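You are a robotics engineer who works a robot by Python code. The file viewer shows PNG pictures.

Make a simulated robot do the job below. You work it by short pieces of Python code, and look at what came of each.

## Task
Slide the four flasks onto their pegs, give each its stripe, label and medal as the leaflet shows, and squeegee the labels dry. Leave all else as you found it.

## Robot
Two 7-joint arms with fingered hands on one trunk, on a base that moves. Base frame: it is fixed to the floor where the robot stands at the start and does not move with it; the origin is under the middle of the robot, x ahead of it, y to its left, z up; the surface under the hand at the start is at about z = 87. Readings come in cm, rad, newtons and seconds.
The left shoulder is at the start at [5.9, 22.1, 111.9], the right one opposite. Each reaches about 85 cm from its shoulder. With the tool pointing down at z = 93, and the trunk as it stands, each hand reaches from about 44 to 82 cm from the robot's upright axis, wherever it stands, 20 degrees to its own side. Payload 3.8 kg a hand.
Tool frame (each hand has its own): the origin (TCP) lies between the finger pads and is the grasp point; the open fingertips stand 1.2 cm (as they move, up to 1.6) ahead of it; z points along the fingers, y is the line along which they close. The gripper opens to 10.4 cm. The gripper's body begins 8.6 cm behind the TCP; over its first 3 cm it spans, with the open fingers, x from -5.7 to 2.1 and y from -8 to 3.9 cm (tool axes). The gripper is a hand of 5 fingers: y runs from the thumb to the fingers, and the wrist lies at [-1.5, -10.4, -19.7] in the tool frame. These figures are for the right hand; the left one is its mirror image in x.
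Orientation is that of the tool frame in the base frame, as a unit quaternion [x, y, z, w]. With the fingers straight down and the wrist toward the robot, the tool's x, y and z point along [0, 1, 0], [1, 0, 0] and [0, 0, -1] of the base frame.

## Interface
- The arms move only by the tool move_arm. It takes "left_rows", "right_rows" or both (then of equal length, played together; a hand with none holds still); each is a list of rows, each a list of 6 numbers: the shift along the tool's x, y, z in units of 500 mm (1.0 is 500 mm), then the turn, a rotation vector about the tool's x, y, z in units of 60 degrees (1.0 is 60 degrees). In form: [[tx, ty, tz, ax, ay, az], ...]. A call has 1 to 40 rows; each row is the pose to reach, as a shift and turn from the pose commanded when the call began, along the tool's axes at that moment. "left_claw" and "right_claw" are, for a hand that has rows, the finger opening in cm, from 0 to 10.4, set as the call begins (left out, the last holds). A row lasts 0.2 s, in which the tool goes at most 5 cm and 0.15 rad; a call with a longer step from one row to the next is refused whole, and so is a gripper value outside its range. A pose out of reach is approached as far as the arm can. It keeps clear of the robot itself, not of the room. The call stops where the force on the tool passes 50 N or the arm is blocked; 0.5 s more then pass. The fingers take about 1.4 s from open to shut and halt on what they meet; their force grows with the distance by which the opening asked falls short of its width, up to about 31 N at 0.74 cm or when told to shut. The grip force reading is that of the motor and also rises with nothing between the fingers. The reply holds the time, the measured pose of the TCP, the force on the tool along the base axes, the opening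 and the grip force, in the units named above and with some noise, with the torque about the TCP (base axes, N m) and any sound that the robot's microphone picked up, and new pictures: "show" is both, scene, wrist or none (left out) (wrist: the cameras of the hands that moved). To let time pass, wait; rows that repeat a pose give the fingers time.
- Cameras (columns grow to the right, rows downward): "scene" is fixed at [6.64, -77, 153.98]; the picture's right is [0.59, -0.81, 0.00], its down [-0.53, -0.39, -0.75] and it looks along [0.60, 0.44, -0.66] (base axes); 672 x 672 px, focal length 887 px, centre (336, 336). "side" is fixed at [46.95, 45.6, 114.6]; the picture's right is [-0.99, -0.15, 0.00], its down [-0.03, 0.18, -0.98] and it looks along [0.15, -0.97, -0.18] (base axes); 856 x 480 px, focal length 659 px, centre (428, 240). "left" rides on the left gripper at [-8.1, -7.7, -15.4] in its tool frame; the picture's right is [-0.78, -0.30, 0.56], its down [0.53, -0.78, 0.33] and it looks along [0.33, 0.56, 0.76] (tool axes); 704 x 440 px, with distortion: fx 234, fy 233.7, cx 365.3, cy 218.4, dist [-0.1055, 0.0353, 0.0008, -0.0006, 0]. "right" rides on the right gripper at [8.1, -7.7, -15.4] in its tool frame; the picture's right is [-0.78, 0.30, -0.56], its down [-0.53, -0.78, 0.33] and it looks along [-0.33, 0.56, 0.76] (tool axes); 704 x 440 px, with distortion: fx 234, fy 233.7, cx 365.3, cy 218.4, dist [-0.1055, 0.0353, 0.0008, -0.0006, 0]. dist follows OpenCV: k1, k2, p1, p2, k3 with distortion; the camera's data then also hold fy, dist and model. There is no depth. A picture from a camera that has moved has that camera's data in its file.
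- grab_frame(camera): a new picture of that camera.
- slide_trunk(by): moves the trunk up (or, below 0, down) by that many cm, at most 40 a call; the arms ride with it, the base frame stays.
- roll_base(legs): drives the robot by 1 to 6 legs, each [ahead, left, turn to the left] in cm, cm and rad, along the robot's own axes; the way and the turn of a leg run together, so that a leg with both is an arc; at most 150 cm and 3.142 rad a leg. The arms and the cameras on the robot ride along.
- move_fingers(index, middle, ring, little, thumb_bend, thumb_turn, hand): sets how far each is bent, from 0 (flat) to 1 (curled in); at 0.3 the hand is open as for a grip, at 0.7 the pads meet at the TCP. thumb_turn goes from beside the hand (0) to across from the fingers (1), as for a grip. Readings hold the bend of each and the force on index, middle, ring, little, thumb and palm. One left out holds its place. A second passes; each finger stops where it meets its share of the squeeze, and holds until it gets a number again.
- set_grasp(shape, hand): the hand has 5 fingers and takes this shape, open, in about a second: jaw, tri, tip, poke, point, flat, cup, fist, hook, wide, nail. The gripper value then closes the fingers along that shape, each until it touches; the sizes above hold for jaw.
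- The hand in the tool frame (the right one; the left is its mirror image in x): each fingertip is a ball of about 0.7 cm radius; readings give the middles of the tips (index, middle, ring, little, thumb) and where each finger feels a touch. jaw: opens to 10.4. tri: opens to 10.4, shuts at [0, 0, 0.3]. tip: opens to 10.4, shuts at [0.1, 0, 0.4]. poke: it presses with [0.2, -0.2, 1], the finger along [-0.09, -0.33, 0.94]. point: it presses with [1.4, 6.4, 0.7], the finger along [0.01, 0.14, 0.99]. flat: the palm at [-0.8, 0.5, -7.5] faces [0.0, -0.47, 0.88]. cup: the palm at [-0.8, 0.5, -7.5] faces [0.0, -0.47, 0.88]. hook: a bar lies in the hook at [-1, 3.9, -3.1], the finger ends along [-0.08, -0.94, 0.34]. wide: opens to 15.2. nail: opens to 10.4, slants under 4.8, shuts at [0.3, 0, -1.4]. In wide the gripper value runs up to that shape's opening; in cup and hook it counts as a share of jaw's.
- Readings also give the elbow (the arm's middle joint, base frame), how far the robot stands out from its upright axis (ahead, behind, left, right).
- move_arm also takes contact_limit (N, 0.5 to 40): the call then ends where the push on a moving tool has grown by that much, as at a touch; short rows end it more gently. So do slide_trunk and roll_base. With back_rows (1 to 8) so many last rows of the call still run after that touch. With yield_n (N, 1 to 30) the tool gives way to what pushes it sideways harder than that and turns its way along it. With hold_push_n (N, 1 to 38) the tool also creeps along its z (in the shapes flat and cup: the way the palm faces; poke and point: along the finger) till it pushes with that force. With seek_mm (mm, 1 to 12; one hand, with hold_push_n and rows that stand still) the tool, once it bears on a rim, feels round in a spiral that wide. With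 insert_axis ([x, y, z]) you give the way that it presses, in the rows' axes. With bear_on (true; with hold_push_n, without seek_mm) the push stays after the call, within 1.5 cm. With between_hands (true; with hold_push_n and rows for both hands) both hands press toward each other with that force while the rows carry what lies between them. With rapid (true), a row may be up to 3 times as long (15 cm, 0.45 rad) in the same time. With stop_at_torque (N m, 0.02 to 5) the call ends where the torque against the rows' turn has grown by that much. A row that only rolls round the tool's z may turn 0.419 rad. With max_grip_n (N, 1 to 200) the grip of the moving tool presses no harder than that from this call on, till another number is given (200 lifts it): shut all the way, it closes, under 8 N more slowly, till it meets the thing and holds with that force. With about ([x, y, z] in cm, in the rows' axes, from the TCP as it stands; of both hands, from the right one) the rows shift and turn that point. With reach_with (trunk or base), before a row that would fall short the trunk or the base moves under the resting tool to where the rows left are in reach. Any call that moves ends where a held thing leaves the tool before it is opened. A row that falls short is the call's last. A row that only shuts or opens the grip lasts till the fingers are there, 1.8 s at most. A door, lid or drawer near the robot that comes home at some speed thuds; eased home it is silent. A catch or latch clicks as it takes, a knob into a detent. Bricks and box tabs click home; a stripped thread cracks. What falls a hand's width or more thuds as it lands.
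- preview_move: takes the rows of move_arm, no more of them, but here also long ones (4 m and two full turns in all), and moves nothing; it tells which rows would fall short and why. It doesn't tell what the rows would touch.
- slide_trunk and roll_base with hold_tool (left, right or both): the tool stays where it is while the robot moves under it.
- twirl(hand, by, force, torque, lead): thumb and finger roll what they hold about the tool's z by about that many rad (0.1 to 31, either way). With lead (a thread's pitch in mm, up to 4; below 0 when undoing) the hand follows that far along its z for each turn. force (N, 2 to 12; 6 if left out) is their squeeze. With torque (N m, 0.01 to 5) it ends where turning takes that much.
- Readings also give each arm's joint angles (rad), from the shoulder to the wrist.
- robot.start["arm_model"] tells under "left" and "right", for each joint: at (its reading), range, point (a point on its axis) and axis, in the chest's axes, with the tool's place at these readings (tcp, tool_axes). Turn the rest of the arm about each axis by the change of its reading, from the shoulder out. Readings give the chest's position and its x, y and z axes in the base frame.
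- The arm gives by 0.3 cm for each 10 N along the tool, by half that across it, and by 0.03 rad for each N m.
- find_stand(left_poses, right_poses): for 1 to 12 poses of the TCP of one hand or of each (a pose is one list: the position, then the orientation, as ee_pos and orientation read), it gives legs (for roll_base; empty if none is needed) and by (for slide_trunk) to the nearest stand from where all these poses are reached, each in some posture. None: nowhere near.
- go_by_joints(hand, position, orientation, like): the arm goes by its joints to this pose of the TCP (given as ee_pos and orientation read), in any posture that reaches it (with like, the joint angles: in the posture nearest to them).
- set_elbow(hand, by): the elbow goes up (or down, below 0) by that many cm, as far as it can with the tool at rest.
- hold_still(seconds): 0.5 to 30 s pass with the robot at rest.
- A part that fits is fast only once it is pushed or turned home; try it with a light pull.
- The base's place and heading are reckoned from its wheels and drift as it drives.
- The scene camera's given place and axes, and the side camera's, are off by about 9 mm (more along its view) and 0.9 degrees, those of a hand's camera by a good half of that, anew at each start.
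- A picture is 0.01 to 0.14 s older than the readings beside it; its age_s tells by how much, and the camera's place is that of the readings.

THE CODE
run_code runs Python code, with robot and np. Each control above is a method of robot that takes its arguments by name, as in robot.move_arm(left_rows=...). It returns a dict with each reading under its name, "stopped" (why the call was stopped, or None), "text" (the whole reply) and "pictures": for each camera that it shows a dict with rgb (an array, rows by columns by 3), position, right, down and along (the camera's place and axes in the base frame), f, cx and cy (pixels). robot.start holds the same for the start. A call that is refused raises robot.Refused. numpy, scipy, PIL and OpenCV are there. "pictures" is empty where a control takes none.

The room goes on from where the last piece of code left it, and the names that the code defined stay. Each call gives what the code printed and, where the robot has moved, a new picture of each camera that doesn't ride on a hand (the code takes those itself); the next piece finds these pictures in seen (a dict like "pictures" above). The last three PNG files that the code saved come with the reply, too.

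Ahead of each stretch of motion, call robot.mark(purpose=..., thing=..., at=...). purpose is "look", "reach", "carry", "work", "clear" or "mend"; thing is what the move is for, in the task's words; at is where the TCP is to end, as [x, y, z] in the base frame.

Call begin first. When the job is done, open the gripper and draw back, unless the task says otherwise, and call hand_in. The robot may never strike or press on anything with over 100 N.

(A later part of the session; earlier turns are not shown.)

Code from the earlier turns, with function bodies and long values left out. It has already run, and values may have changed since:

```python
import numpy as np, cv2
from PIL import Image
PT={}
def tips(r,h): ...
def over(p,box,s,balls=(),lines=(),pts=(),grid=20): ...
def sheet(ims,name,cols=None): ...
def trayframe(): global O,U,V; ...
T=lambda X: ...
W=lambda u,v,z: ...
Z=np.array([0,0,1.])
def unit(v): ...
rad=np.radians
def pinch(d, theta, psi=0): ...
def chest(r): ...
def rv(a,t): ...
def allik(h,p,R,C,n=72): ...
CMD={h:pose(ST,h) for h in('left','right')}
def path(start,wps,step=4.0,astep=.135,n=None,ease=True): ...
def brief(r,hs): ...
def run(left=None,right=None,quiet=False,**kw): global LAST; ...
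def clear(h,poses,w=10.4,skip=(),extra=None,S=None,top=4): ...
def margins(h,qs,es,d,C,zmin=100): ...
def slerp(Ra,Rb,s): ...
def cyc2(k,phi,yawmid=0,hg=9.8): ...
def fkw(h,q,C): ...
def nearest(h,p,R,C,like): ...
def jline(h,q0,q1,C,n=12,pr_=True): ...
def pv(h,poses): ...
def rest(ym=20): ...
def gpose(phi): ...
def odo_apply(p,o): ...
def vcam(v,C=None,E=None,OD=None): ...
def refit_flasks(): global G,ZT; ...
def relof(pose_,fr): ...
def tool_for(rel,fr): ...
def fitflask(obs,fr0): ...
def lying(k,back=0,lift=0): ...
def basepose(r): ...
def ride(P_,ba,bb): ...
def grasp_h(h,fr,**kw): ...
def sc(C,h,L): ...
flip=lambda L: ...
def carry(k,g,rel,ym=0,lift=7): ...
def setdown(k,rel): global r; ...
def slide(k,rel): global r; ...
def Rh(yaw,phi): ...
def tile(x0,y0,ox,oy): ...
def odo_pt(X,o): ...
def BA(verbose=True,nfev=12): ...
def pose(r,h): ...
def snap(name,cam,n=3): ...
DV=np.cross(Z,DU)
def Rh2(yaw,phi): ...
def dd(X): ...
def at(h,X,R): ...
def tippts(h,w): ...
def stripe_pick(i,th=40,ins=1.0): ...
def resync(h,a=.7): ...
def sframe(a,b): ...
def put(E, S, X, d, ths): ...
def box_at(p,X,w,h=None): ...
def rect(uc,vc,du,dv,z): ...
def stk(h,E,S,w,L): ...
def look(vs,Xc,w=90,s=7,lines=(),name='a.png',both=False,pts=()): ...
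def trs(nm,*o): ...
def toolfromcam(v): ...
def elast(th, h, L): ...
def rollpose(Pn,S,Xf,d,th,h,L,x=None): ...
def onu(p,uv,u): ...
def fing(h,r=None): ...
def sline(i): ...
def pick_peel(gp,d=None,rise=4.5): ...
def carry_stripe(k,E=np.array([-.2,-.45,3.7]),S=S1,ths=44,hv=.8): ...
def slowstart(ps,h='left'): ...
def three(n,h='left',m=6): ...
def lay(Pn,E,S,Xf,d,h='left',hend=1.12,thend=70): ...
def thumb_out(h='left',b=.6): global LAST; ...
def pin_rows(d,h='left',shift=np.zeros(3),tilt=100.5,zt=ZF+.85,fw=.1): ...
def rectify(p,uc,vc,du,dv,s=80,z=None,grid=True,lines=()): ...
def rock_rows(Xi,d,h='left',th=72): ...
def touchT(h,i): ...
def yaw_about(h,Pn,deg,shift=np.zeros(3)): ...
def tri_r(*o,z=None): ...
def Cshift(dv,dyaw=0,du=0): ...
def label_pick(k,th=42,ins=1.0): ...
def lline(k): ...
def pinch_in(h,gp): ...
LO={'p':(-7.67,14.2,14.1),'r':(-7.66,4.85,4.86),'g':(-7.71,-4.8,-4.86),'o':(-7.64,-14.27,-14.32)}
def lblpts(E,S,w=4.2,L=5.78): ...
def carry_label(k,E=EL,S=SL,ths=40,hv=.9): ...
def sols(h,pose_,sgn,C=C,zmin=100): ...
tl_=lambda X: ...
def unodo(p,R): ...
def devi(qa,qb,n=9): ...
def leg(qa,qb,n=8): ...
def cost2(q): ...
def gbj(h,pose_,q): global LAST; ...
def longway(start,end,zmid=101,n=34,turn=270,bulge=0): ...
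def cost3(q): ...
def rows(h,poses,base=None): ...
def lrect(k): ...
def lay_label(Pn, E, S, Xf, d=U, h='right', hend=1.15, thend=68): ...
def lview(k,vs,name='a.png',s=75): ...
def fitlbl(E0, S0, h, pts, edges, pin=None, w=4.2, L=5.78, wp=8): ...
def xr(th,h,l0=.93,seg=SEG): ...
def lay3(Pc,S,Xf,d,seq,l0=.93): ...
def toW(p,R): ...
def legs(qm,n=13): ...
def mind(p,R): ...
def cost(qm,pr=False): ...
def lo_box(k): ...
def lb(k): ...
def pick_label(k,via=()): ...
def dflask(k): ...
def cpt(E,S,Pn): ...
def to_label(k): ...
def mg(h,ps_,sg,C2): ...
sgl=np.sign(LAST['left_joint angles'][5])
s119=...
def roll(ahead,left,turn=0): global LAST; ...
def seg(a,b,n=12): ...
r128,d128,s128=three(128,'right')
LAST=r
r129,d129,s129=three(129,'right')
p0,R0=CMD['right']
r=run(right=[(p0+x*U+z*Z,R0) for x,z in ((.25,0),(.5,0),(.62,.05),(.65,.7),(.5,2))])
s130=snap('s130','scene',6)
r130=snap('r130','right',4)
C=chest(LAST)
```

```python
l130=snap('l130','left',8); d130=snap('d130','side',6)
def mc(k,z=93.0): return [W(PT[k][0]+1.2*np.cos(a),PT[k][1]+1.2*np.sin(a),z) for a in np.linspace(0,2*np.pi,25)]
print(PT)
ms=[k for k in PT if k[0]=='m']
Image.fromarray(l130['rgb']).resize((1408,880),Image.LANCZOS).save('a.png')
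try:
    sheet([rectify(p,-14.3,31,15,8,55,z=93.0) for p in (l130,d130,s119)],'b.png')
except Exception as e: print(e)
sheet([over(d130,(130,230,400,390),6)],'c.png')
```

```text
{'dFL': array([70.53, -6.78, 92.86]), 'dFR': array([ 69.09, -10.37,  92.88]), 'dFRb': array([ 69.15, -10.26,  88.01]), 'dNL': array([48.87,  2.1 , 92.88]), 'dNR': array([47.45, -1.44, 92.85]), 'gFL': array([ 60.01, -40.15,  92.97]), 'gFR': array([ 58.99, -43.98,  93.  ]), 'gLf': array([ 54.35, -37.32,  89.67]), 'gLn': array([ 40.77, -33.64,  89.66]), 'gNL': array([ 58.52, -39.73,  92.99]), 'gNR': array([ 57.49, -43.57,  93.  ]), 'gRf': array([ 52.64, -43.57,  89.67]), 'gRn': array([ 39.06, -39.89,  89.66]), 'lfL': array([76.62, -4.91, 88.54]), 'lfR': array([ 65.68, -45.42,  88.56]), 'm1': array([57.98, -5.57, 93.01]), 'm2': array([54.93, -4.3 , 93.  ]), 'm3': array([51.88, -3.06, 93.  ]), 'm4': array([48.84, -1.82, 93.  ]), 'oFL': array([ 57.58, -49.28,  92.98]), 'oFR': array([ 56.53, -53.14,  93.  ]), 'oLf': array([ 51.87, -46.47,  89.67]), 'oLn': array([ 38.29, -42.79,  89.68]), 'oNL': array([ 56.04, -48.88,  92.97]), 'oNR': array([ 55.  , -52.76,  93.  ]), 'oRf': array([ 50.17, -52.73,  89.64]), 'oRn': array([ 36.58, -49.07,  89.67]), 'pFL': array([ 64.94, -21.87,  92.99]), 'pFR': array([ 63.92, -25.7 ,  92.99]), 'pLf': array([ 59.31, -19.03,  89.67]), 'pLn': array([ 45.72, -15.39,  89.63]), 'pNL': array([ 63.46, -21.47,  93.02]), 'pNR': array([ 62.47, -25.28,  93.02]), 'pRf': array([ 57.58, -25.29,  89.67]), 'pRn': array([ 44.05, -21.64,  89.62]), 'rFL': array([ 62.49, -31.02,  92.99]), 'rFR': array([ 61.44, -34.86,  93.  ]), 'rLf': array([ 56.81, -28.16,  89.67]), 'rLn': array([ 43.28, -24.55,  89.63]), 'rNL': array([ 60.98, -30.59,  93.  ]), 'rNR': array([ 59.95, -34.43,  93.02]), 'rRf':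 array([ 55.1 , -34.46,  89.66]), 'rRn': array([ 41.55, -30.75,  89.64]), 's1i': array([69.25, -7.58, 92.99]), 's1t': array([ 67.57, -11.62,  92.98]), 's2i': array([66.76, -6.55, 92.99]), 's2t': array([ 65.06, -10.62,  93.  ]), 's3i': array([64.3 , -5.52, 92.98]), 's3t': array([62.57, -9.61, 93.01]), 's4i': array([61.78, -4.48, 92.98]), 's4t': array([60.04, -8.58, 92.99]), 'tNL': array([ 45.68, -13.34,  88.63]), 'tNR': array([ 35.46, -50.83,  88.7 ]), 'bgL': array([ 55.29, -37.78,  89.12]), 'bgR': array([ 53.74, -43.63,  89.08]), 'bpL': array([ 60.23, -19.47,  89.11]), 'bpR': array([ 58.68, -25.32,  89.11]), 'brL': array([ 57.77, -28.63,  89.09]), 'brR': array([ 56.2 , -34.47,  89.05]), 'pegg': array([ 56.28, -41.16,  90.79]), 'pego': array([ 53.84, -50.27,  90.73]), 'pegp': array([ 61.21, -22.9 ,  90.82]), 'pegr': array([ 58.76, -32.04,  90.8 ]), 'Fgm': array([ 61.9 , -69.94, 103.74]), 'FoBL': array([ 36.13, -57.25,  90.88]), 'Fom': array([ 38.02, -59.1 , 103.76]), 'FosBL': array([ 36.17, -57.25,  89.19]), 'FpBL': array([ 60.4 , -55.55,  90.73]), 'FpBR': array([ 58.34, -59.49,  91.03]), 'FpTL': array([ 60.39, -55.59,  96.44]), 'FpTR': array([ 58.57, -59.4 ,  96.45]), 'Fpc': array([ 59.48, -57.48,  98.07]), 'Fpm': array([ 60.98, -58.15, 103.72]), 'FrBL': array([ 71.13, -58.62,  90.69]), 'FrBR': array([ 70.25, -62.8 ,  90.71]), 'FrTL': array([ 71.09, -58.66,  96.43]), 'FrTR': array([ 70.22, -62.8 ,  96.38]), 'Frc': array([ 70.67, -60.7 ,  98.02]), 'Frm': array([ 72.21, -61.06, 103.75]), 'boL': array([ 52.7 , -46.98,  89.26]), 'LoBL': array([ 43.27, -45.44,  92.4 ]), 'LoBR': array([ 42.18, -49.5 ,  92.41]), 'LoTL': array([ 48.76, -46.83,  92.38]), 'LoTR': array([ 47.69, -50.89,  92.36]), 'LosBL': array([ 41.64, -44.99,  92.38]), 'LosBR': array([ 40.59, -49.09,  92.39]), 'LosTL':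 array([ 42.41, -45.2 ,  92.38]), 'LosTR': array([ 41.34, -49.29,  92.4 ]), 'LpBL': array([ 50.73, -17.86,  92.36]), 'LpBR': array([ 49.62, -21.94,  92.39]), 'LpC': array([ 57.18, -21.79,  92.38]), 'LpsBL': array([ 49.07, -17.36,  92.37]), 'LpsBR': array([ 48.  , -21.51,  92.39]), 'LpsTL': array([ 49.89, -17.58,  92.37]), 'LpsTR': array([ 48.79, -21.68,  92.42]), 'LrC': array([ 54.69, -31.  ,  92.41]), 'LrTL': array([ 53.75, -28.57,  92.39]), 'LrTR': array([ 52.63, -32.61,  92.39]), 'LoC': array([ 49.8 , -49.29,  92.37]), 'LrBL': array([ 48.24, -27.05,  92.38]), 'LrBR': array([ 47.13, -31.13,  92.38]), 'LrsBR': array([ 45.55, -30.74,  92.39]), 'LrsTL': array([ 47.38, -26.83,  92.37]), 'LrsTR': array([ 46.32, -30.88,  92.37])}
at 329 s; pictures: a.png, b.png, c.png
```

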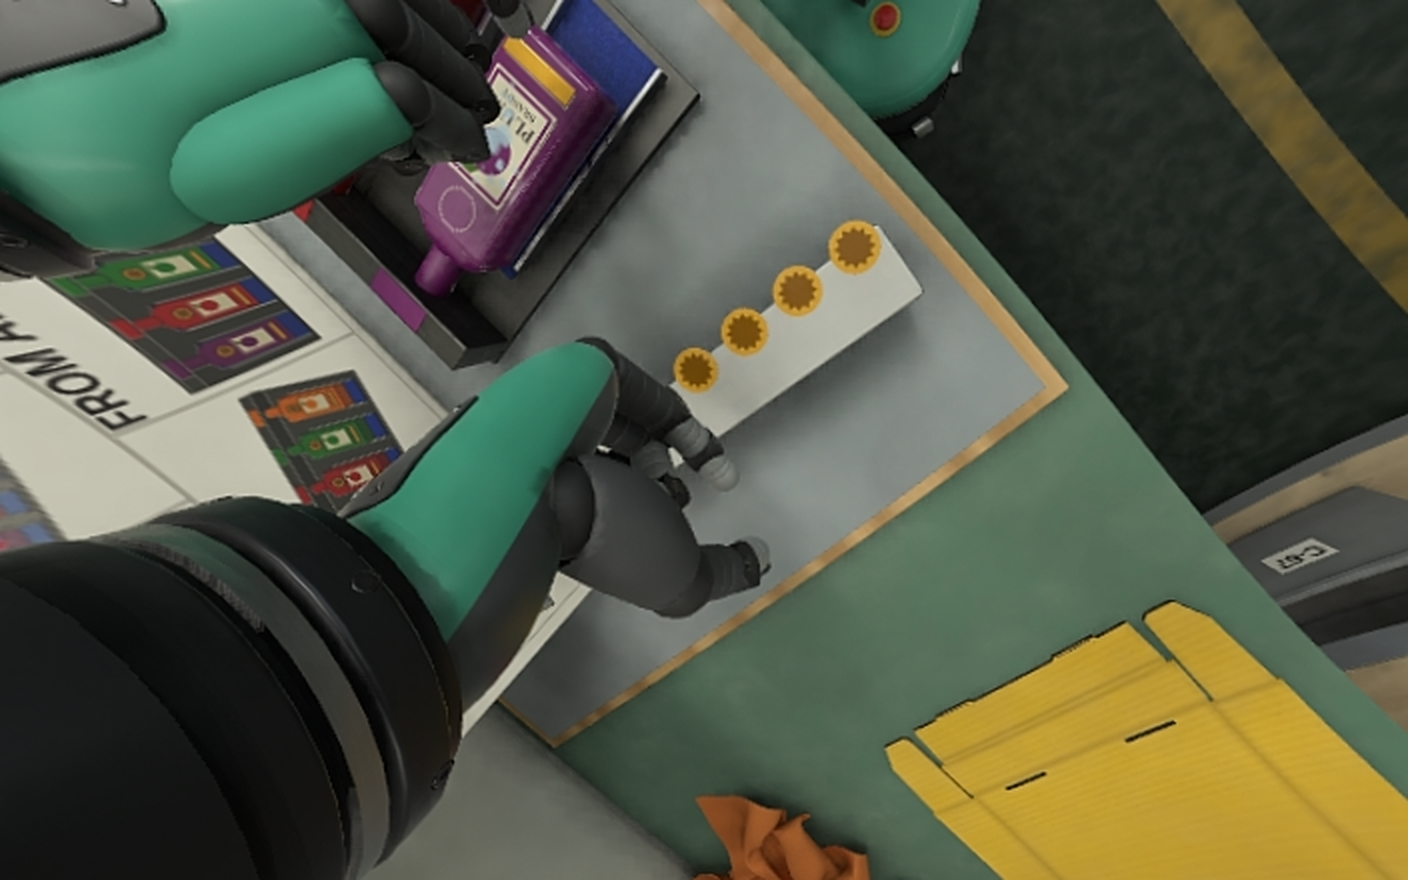

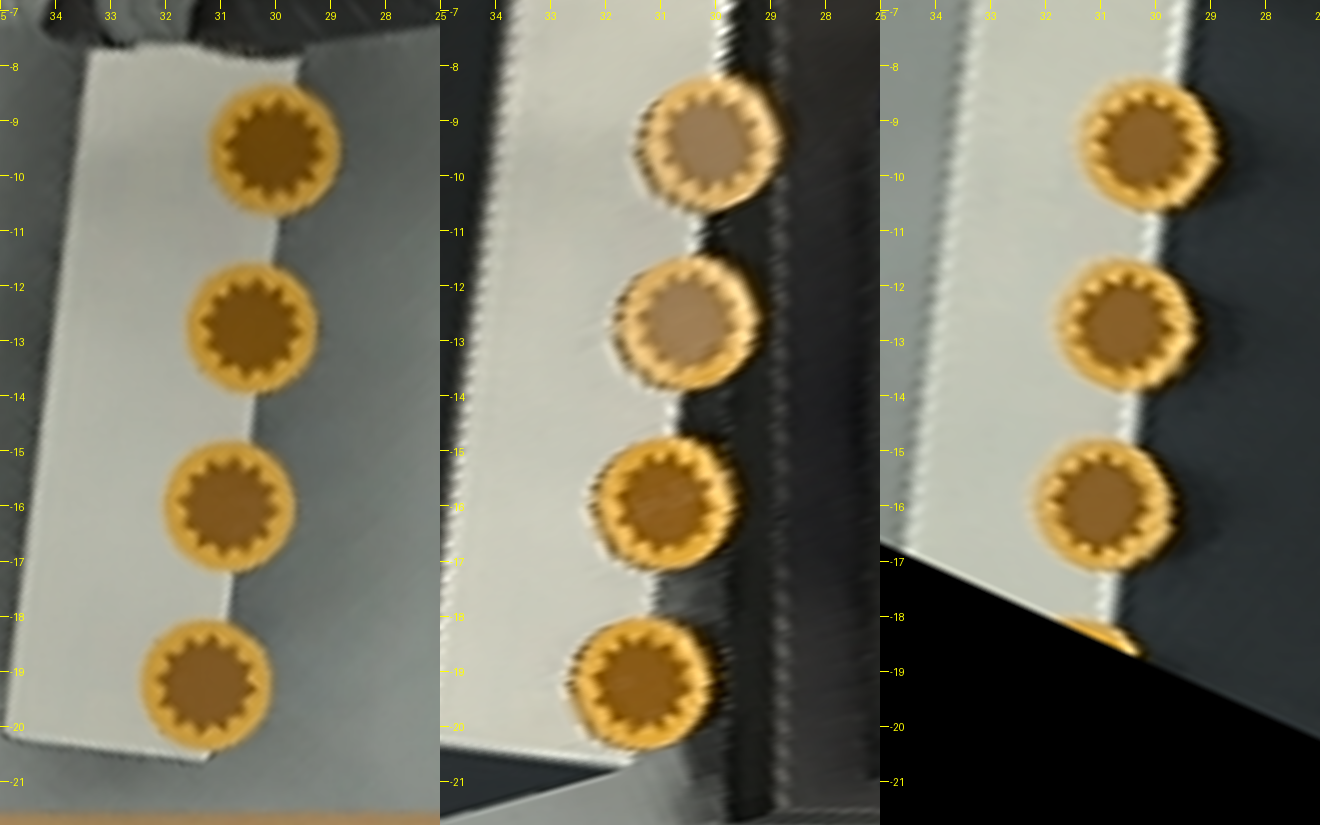

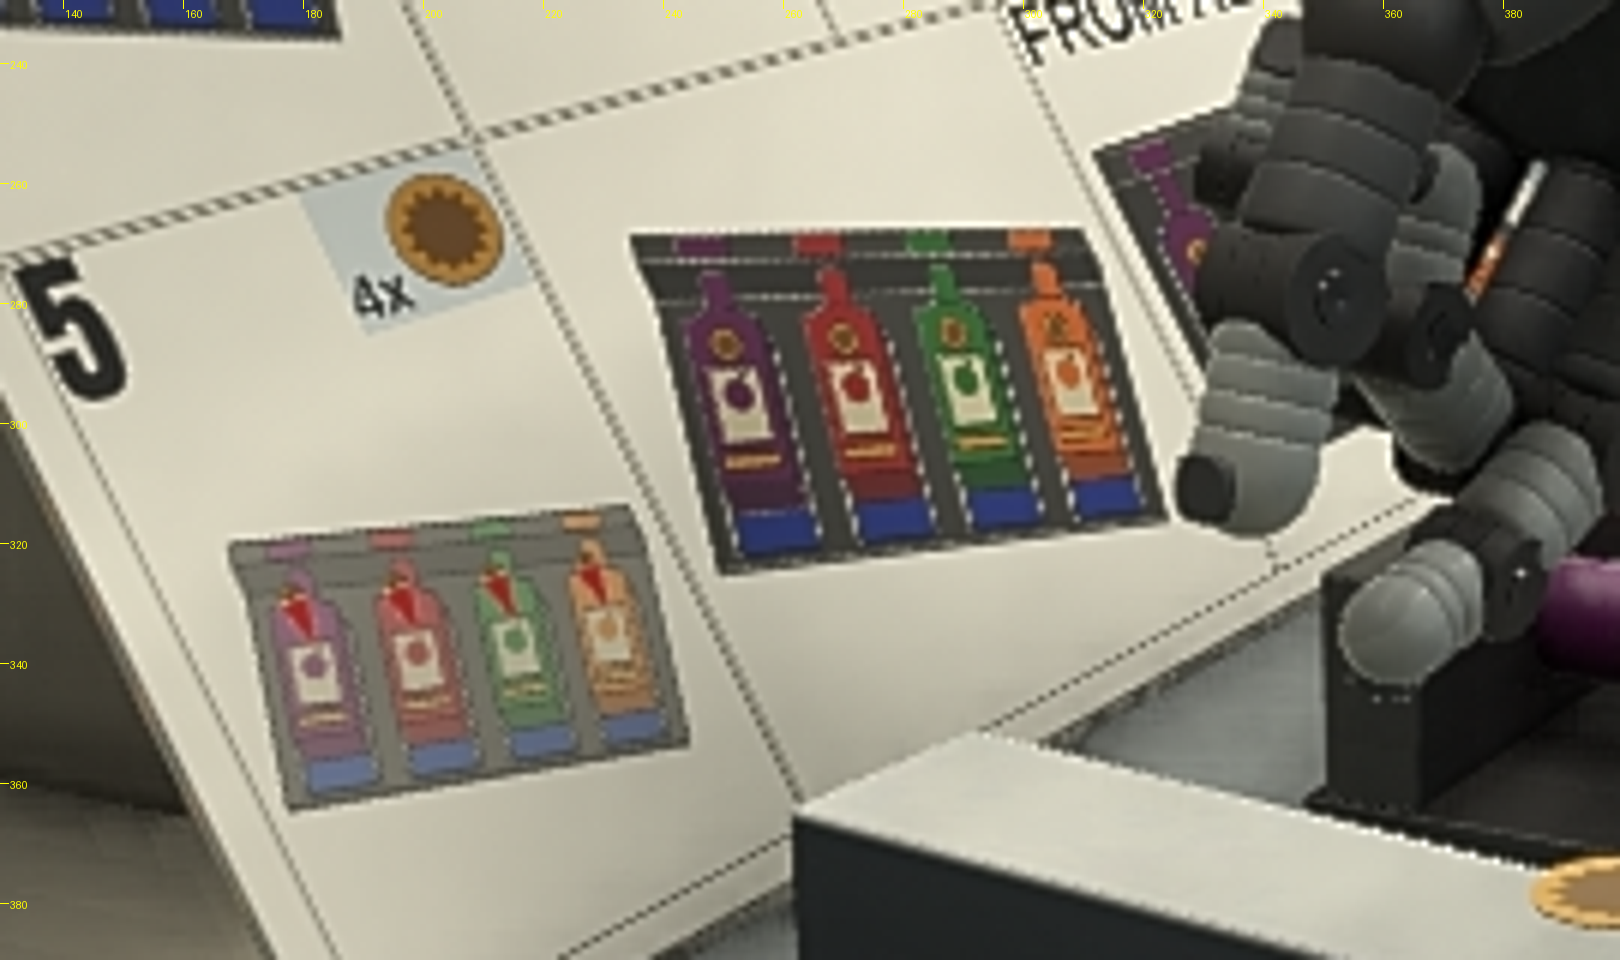

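```python
SQC=np.array([52.9,-65.63,88.73]); bd=unit(np.array([54.85+55.74-50.95-50.07,-62.85-67.68+68.41+63.6,0])); print(bd,T(SQC))
def sqR(bdir,beta,flip=False):
    # tool x along the blade (or against it), blade pointing beta below the level
    x=bdir*np.cos(rad(beta))-Z*np.sin(rad(beta)); z=-Z*np.cos(rad(beta))-bdir*np.sin(rad(beta))
    if flip: x=-x
    return np.c_[x,np.cross(z,x),z]
def allsol(h,ps_,C2,sg):
    qs,es,d=allik(h,*unodo(*ps_),C2,120)
    if not len(qs): return None
    m,ew=margins(h,qs,es,d,C2,100); ok=(np.sign(qs[:,5])==sg)&(qs[:,2]<0)
    if not ok.any(): return None
    i=np.where(ok)[0][m[ok].argmax()]; return round(m[i],2),qs[i].round(1).tolist()
C2=(C[0]-11.5*V,C[1])
for flip in (False,True):
  for sg in (1,-1):
    print('flip',flip,'sg',sg,'pick',allsol('right',(SQC+.5*Z,sqR(bd,0,flip)),C2,sg))
    for v_ in (-14.3,14.2):
        print('     wipe',v_,[allsol('right',(W(u_,v_,95.3),sqR(-U,45,flip)),C2,sg) for u_ in (-11,-4.5)])
```

```text
[0.99 0.15 0.  ] [  1.32 -29.21  88.73]
flip False sg 1 pick (0.31, [2.2, 0.7, -2.3, 1.8, -1.7, 1.7, -0.7])
     wipe -14.3 [None, (0.13, [2.5, 1.0, -2.4, 2.4, -2.5, 0.7, -2.7])]
     wipe 14.2 [(0.42, [2.1, 0.0, -1.9, 1.7, -2.3, 1.0, -2.6]), (0.39, [2.2, 0.0, -2.1, 1.5, -2.2, 0.7, -2.6])]
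flip False sg -1 pick (0.31, [2.2, 0.7, -2.3, 1.8, 1.4, -1.7, 2.5])
     wipe -14.3 [None, (0.13, [2.5, 1.0, -2.4, 2.4, 0.6, -0.7, 0.4])]
     wipe 14.2 [(0.48, [1.7, 0.1, -1.6, 1.7, 0.6, -1.2, 0.3]), (0.52, [1.7, 0.1, -1.6, 1.5, 0.6, -1.1, 0.1])]
flip True sg 1 pick (0.7, [1.8, 1.1, -1.8, 1.5, -0.9, 1.3, 1.7])
     wipe -14.3 [(0.23, [2.4, 0.0, -2.2, 2.0, -1.4, 1.7, 0.7]), (0.29, [2.4, 0.1, -2.3, 1.9, -1.5, 1.7, 0.5])]
     wipe 14.2 [None, None]
flip True sg -1 pick (0.65, [1.7, 1.1, -1.6, 1.5, 2.2, -1.4, -1.4])
     wipe -14.3 [(0.23, [2.4, 0.0, -2.2, 2.0, 1.7, -1.7, -2.4]), (0.29, [2.4, 0.1, -2.3, 1.9, 1.6, -1.7, -2.6])]
     wipe 14.2 [None, None]
at 329 s; pictures: none, as the robot has not moved
```

```python
B0=np.array([*LAST['robot x, y, heading'][:2],0])
def Cat(du,dv,dh=0):
    Rz=rv(Z,dh)[0]; return (B0+du*U+dv*V+Rz@(C[0]-B0),Rz@C[1])
def m1_(h,ps_,C2,sg):
    s=allsol(h,ps_,C2,sg); return -1 if s is None else s[0]
for du in (0,-4,-8):
  for dv in (-8,-12):
    for dh in (0,):
        C2=Cat(du,dv,dh)
        Lm=[m1_('left',(W(-6,-15.5,93.5),pinch(V,th)),C2,sgl) for th in (50,98)]+[m1_('left',(W(-6,13,93.5),pinch(V,98)),C2,sgl)]+[m1_('left',(W(u_,29.5,93),pinch(DV,44)),C2,sgl) for u_ in (-9.4,-19.2)]
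        Rm=[m1_('right',(SQC+.5*Z,sqR(bd,0)),C2,1)]+[m1_('right',(W(u_,v_,95.3),sqR(-U,42)),C2,1) for v_ in (-14.3,-4.8,14.2) for u_ in (-11,-4.5)]
        print(du,dv,dh,Lm,Rm)
```

```text
0 -8 0 [0.02, 0.57, 0.56, 0.55, 0.52] [0.32, -1, 0.1, 0.09, 0.27, 0.51, 0.44]
0 -12 0 [0.17, 0.66, 0.49, 0.55, 0.52] [0.33, -1, 0.16, 0.2, 0.37, 0.4, 0.36]
-4 -8 0 [-1, 0.43, 0.28, 0.56, 0.54] [0.35, 0.02, 0.24, 0.2, 0.26, 0.47, 0.36]
-4 -12 0 [-1, 0.52, 0.15, 0.56, 0.54] [0.34, 0.08, 0.21, 0.3, 0.33, 0.39, 0.3]
-8 -8 0 [-1, 0.1, -1, 0.41, 0.56] [0.38, 0.16, 0.38, 0.31, 0.24, 0.4, 0.25]
-8 -12 0 [-1, 0.16, -1, 0.29, 0.56] [0.37, 0.19, 0.3, 0.36, 0.26, 0.34, 0.26]
at 329 s; pictures: none, as the robot has not moved
```

```python
p0,R0=CMD['right']; Rq=sqR(bd,0); park=(W(-1,-35,102),Rq)
ps=path(CMD['right'],[(W(-11.5,9,100),slerp(R0,Rq,.08)),(W(-6,-20,102.5),slerp(R0,Rq,.7)),park],step=4.2)
clear('right',ps,S=tippts('right',5)); txt=pv('right',ps); print(txt)
if 'every row' in txt:
    robot.mark(purpose='clear',thing='plum label',at=park[0].tolist())
    r=run(right=ps)
    robot.mark(purpose='reach',thing='first medal',at=W(-9.5,29.1,93.3).tolist())
    r=roll(-3.75,-11.4); resync('left',.9); resync('right',.9)
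    l131,d131,s131=three(131,'left')
    def mc(k,z=93.0): c=T(PT[k]); return [W(c[0]+1.2*np.cos(a),c[1]+1.2*np.sin(a),z) for a in np.linspace(0,2*np.pi,25)]
    sheet([rectify(l131,-14.3,31,15,8,55,z=93.0,lines=[mc(k) for k in ms]),rectify(l131,-10,10,15,18,55,lines=[lo_box(k) for k in 'pr'])],'b.png')
    sheet([rectify(s131,-10,LO[k][1],13,7,66,lines=[lo_box(k)]) for k in 'prgo'],'a.png',4)
```

```text
clear right 18 rows [(3.58, 'fp', 0, (0.0, -3.2, 0.3)), (5.8, 'fr', 0, (0.0, -3.2, 0.3)), (6.18, 'np', 0, (0.0, -3.2, 0.3)), (6.26, 'tray', 0, (0.0, -3.2, 0.3))]
every row is in reach
right T [ -1.05 -35.08 101.92] dcmd [-0.07 -0.07 -0.08] ang 0.26 F [-1.1, 0.2, -0.5] Tq [-0.02, -0.04, 0.0] w 4.9 g 0.1 ff [0.1, 0.0, 0.0, 0.0, 0.0, 0.1] q [ 2.61  1.38 -2.22  2.05 -1.94  1.99 -1.19]
clock 333.5 stopped None []
[  4.   -29.14   0.06] [  0.8  -41.02   0.06] None
left T [-8.45 23.76 99.68] dcmd [0.12 0.21 0.06] ang 0.07 F [0.6, -1.0, 0.6] Tq [0.01, 0.01, 0.0] w 2.44 g 0.1 ff [0.1, 0.1, 0.1, 0.0, 0.0, 0.0] q [ 1.88  0.68 -1.52  1.38  1.51 -1.76 -1.34]
right T [ -0.91 -47.13 101.96] dcmd [ 0.06  0.07 -0.02] ang 0.16 F [0.3, -0.7, 0.3] Tq [0.02, 0.0, -0.02] w 4.9 g 0.2 ff [0.0, 0.0, 0.0, 0.1, 0.0, 0.1] q [ 2.61  1.38 -2.22  2.05 -1.94  1.99 -1.19]
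clock 335.4 stopped None []
at 335 s; pictures: scene, side, b.png, a.png
```

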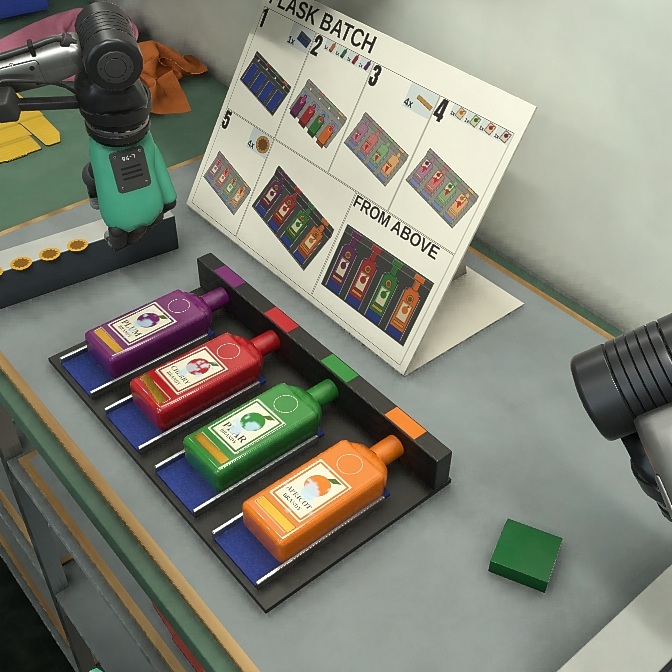

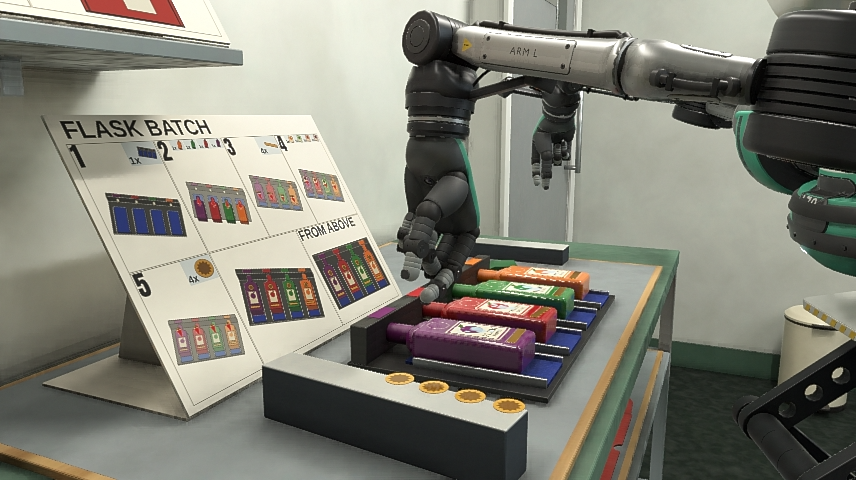

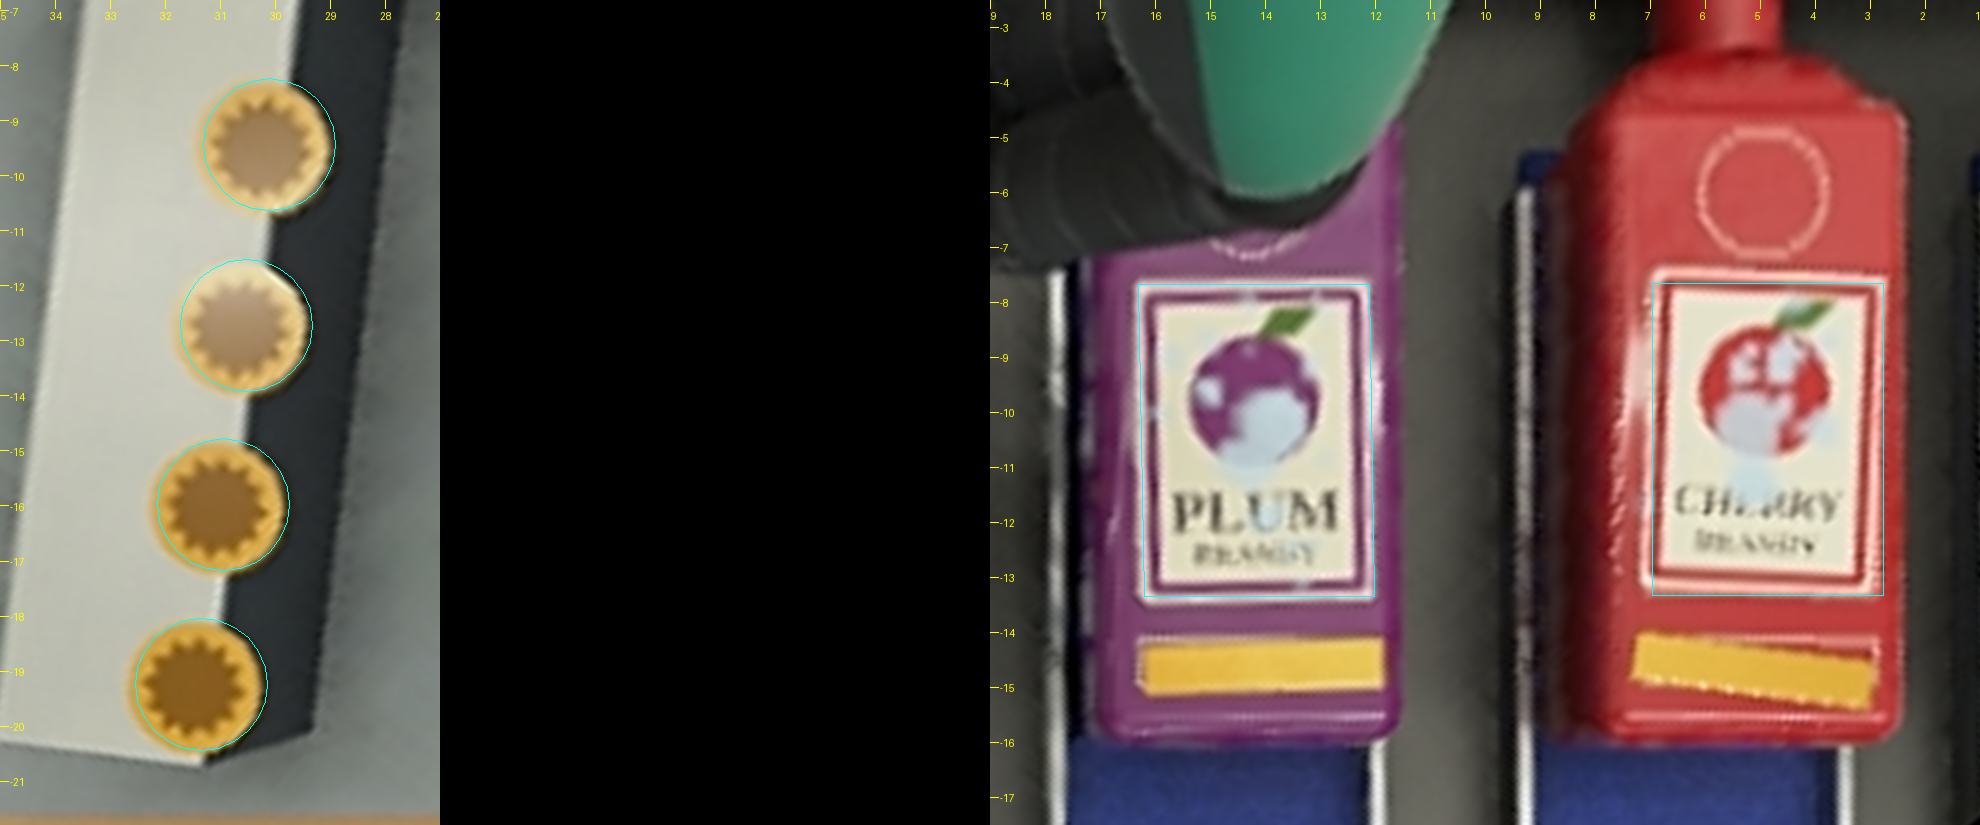

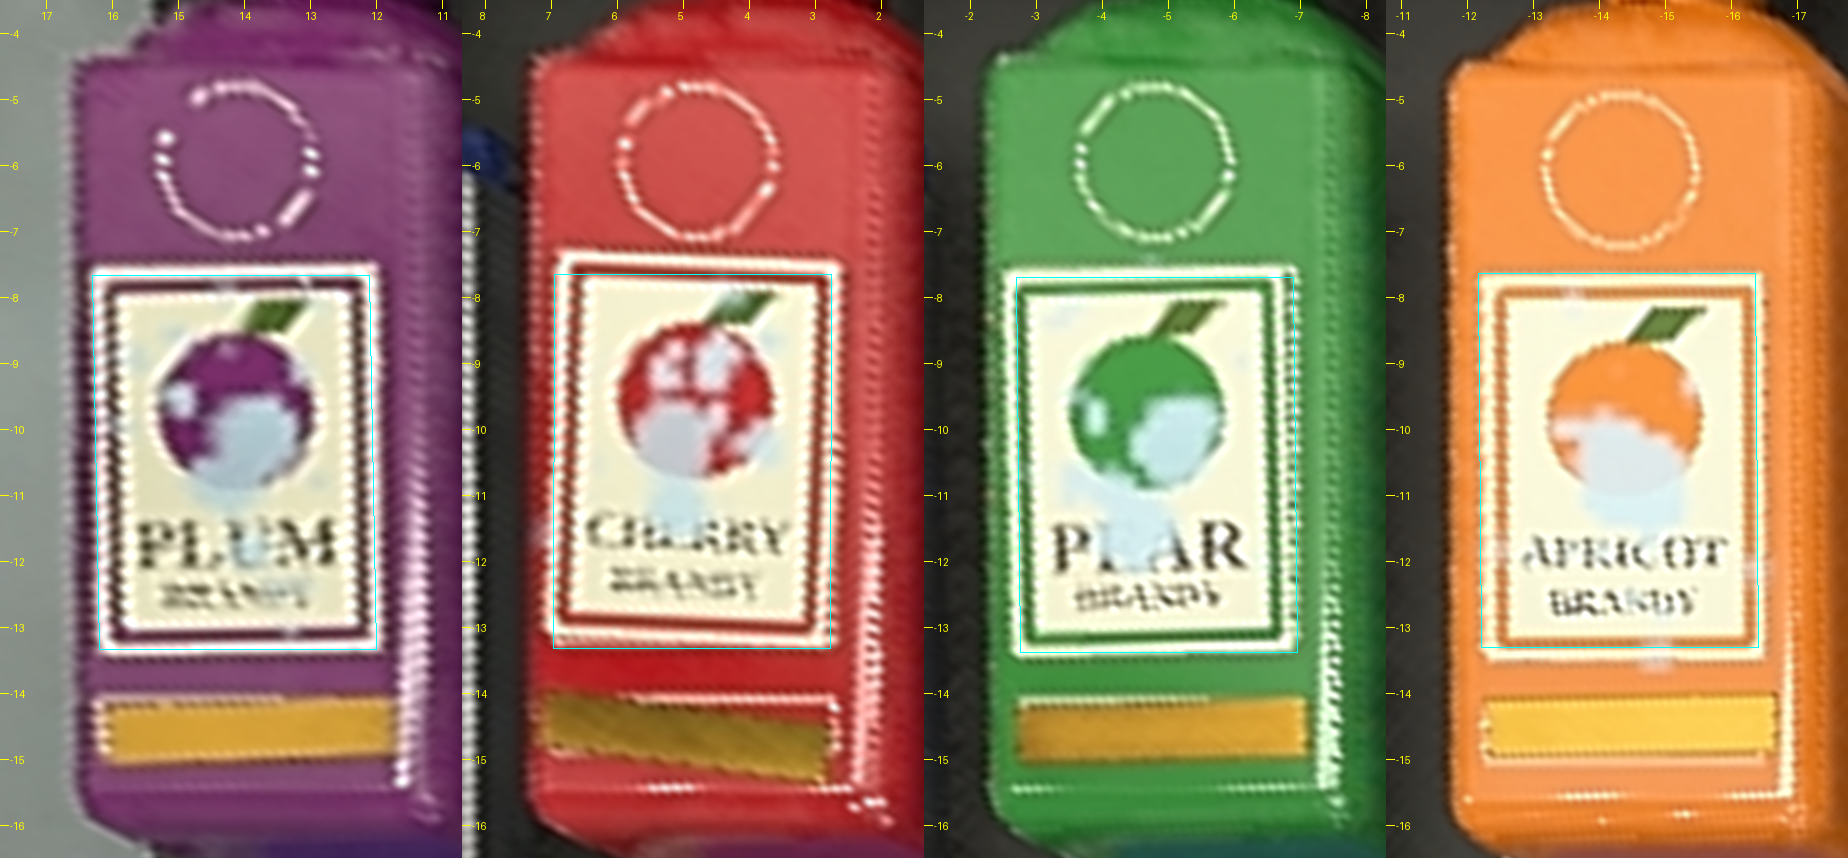

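```python
OFF=-.05*U+.1*V
MC={'p':(-5.93,14.12),'r':(-5.95,4.77),'g':(-5.95,-4.8),'o':(-6.07,-14.33)}
def medal_pick(k,th=42,ins=.55): return at('left',np.array([*PT[k][:2],92.97])+OFF-(1.2-ins)*DV,pinch(DV,th))
def to_medal(k,via=()):
    gp=medal_pick(k); pre=(gp[0]-1.2*DV+.3*Z,gp[1]); mid=(gp[0]-2.2*DV+2.0*Z,gp[1])
    return gp,path(CMD['left'],list(via)+[mid,pre],step=3.4)
gp,ps=to_medal('m1'); clear('left',ps+[gp],S=tippts('left',2.2)); txt=pv('left',ps+[gp]); print(txt)
if 'every row' in txt:
    r=run(left=ps,left_claw=2.0); fing('left')
    l132,d132,s132=three(132,'left')
    fl_,fd,fs_=look([l132,d132,s132],PT['m1']-DV,w=100,s=6,lines=[mc('m1')],pts=list(tips(r,'left')[[0,4]]))
```

```text
clear left 5 rows [(0.75, 'disp', 4, (-0.0, -1.8, 0.3)), (2.93, 'table', 4, (-0.0, 1.8, 0.4)), (4.0, 'fp', 3, (-0.6, 3.4, -7.0)), (4.07, 'tray', 3, (-0.5, 3.7, -4.7))]
every row is in reach
left T [-9.73 28.   93.41] dcmd [-0.09 -0.03 -0.13] ang 0.15 F [1.4, 0.1, -0.5] Tq [-0.01, 0.01, 0.0] w 1.83 g 0.0 ff [0.0, 0.0, 0.0, 0.0, 0.1, 0.0] q [ 1.78  0.78 -1.56  1.44  1.41 -1.65 -1.37]
clock 337.4 stopped None []
[0.61, 0.93, 0.95, 0.96, 0.63, 1.0] ix [-0.04, 1.69, 0.45] th [0.09, -1.82, 0.37] touch None T ix [-9.87 27.21 91.85] T th [-9.46 29.47 94.52]
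at 337 s; pictures: scene, side, a.png
```

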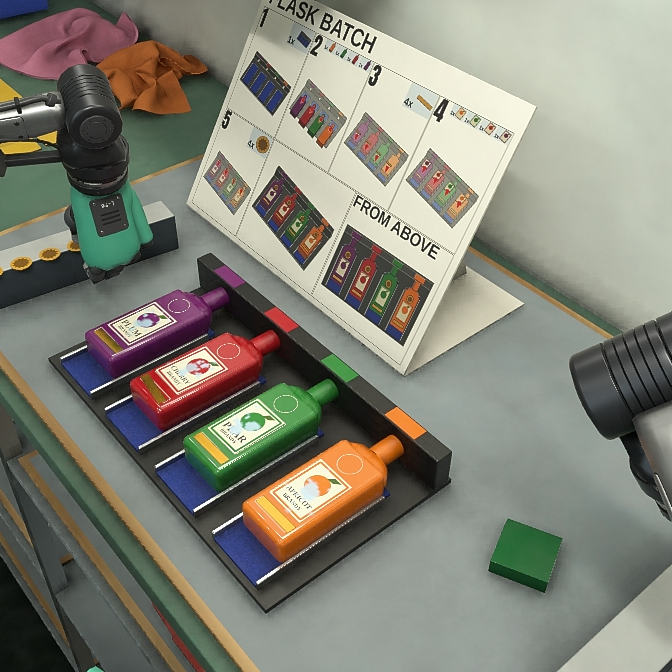

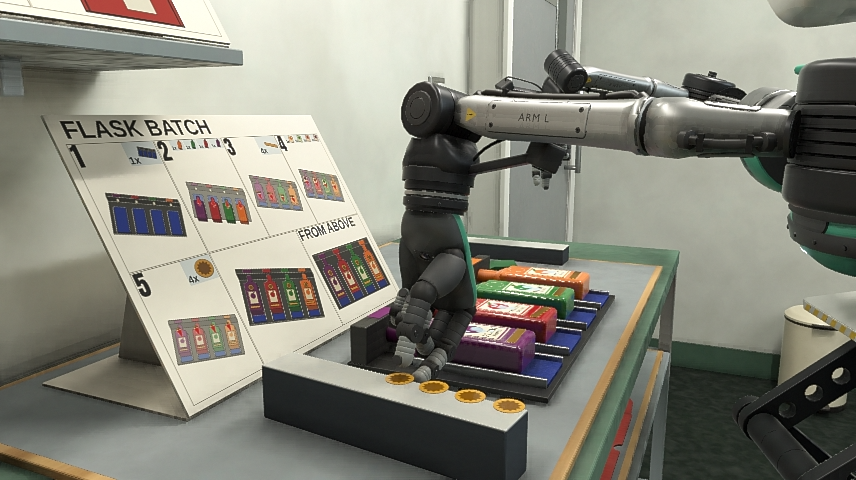

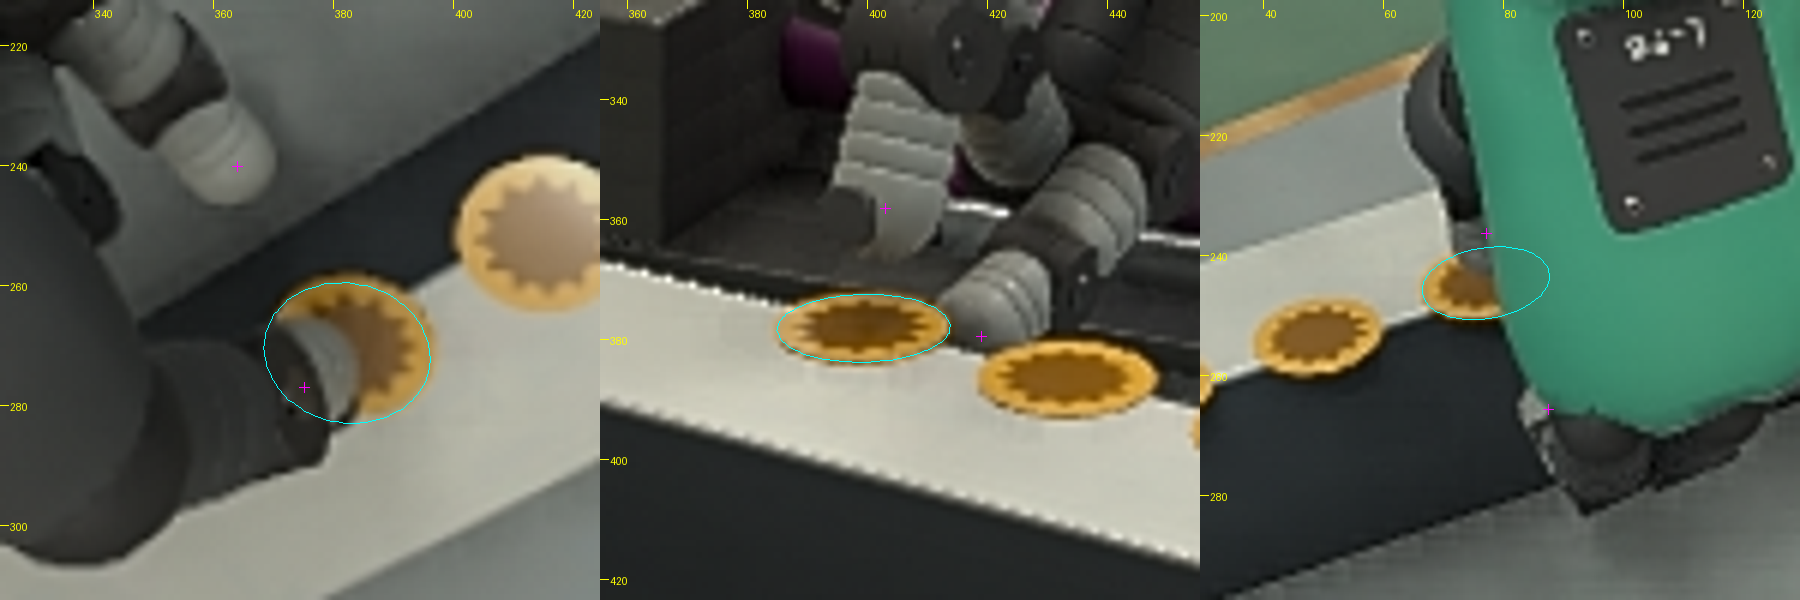

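```python
r=pinch_in('left',gp); brief(r,['left'])
l133,d133,s133=three(133,'left')
fl_,fd,fs_=look([l133,d133,s133],PT['m1']-.5*DV,w=66,s=9,lines=[mc('m1')],both=True)
```

```text
left T [-9.52 29.29 93.3 ] dcmd [-0.    0.05  0.06] ang 0.27 F [0.6, 0.0, 3.8] Tq [0.06, -0.02, 0.0] w 0.0 g 6.3 ff [3.9, 0.0, 0.0, 0.1, 7.3, 0.1] q [ 1.78  0.78 -1.56  1.41  1.4  -1.64 -1.41]
clock 339.7 stopped None []
[0.7, 0.96, 0.99, 1.0, 0.69, 1.0] ix [-0.17, 0.43, 0.36] th [0.01, -0.77, 0.35] touch [[-0.22, 0.07, -0.11], None, None, None, [-0.08, -0.36, 0.52]] T ix [-9.68 29.29 92.74] T th [-9.41 30.06 93.64]
left T [-9.52 29.29 93.3 ] dcmd [-0.    0.05  0.06] ang 0.27 F [0.6, 0.0, 3.8] Tq [0.06, -0.02, 0.0] w 0.0 g 6.3 ff [3.9, 0.0, 0.0, 0.1, 7.3, 0.1] q [ 1.78  0.78 -1.56  1.41  1.4  -1.64 -1.41]
clock 339.7 stopped None []
at 340 s; pictures: scene, side, a.png
```

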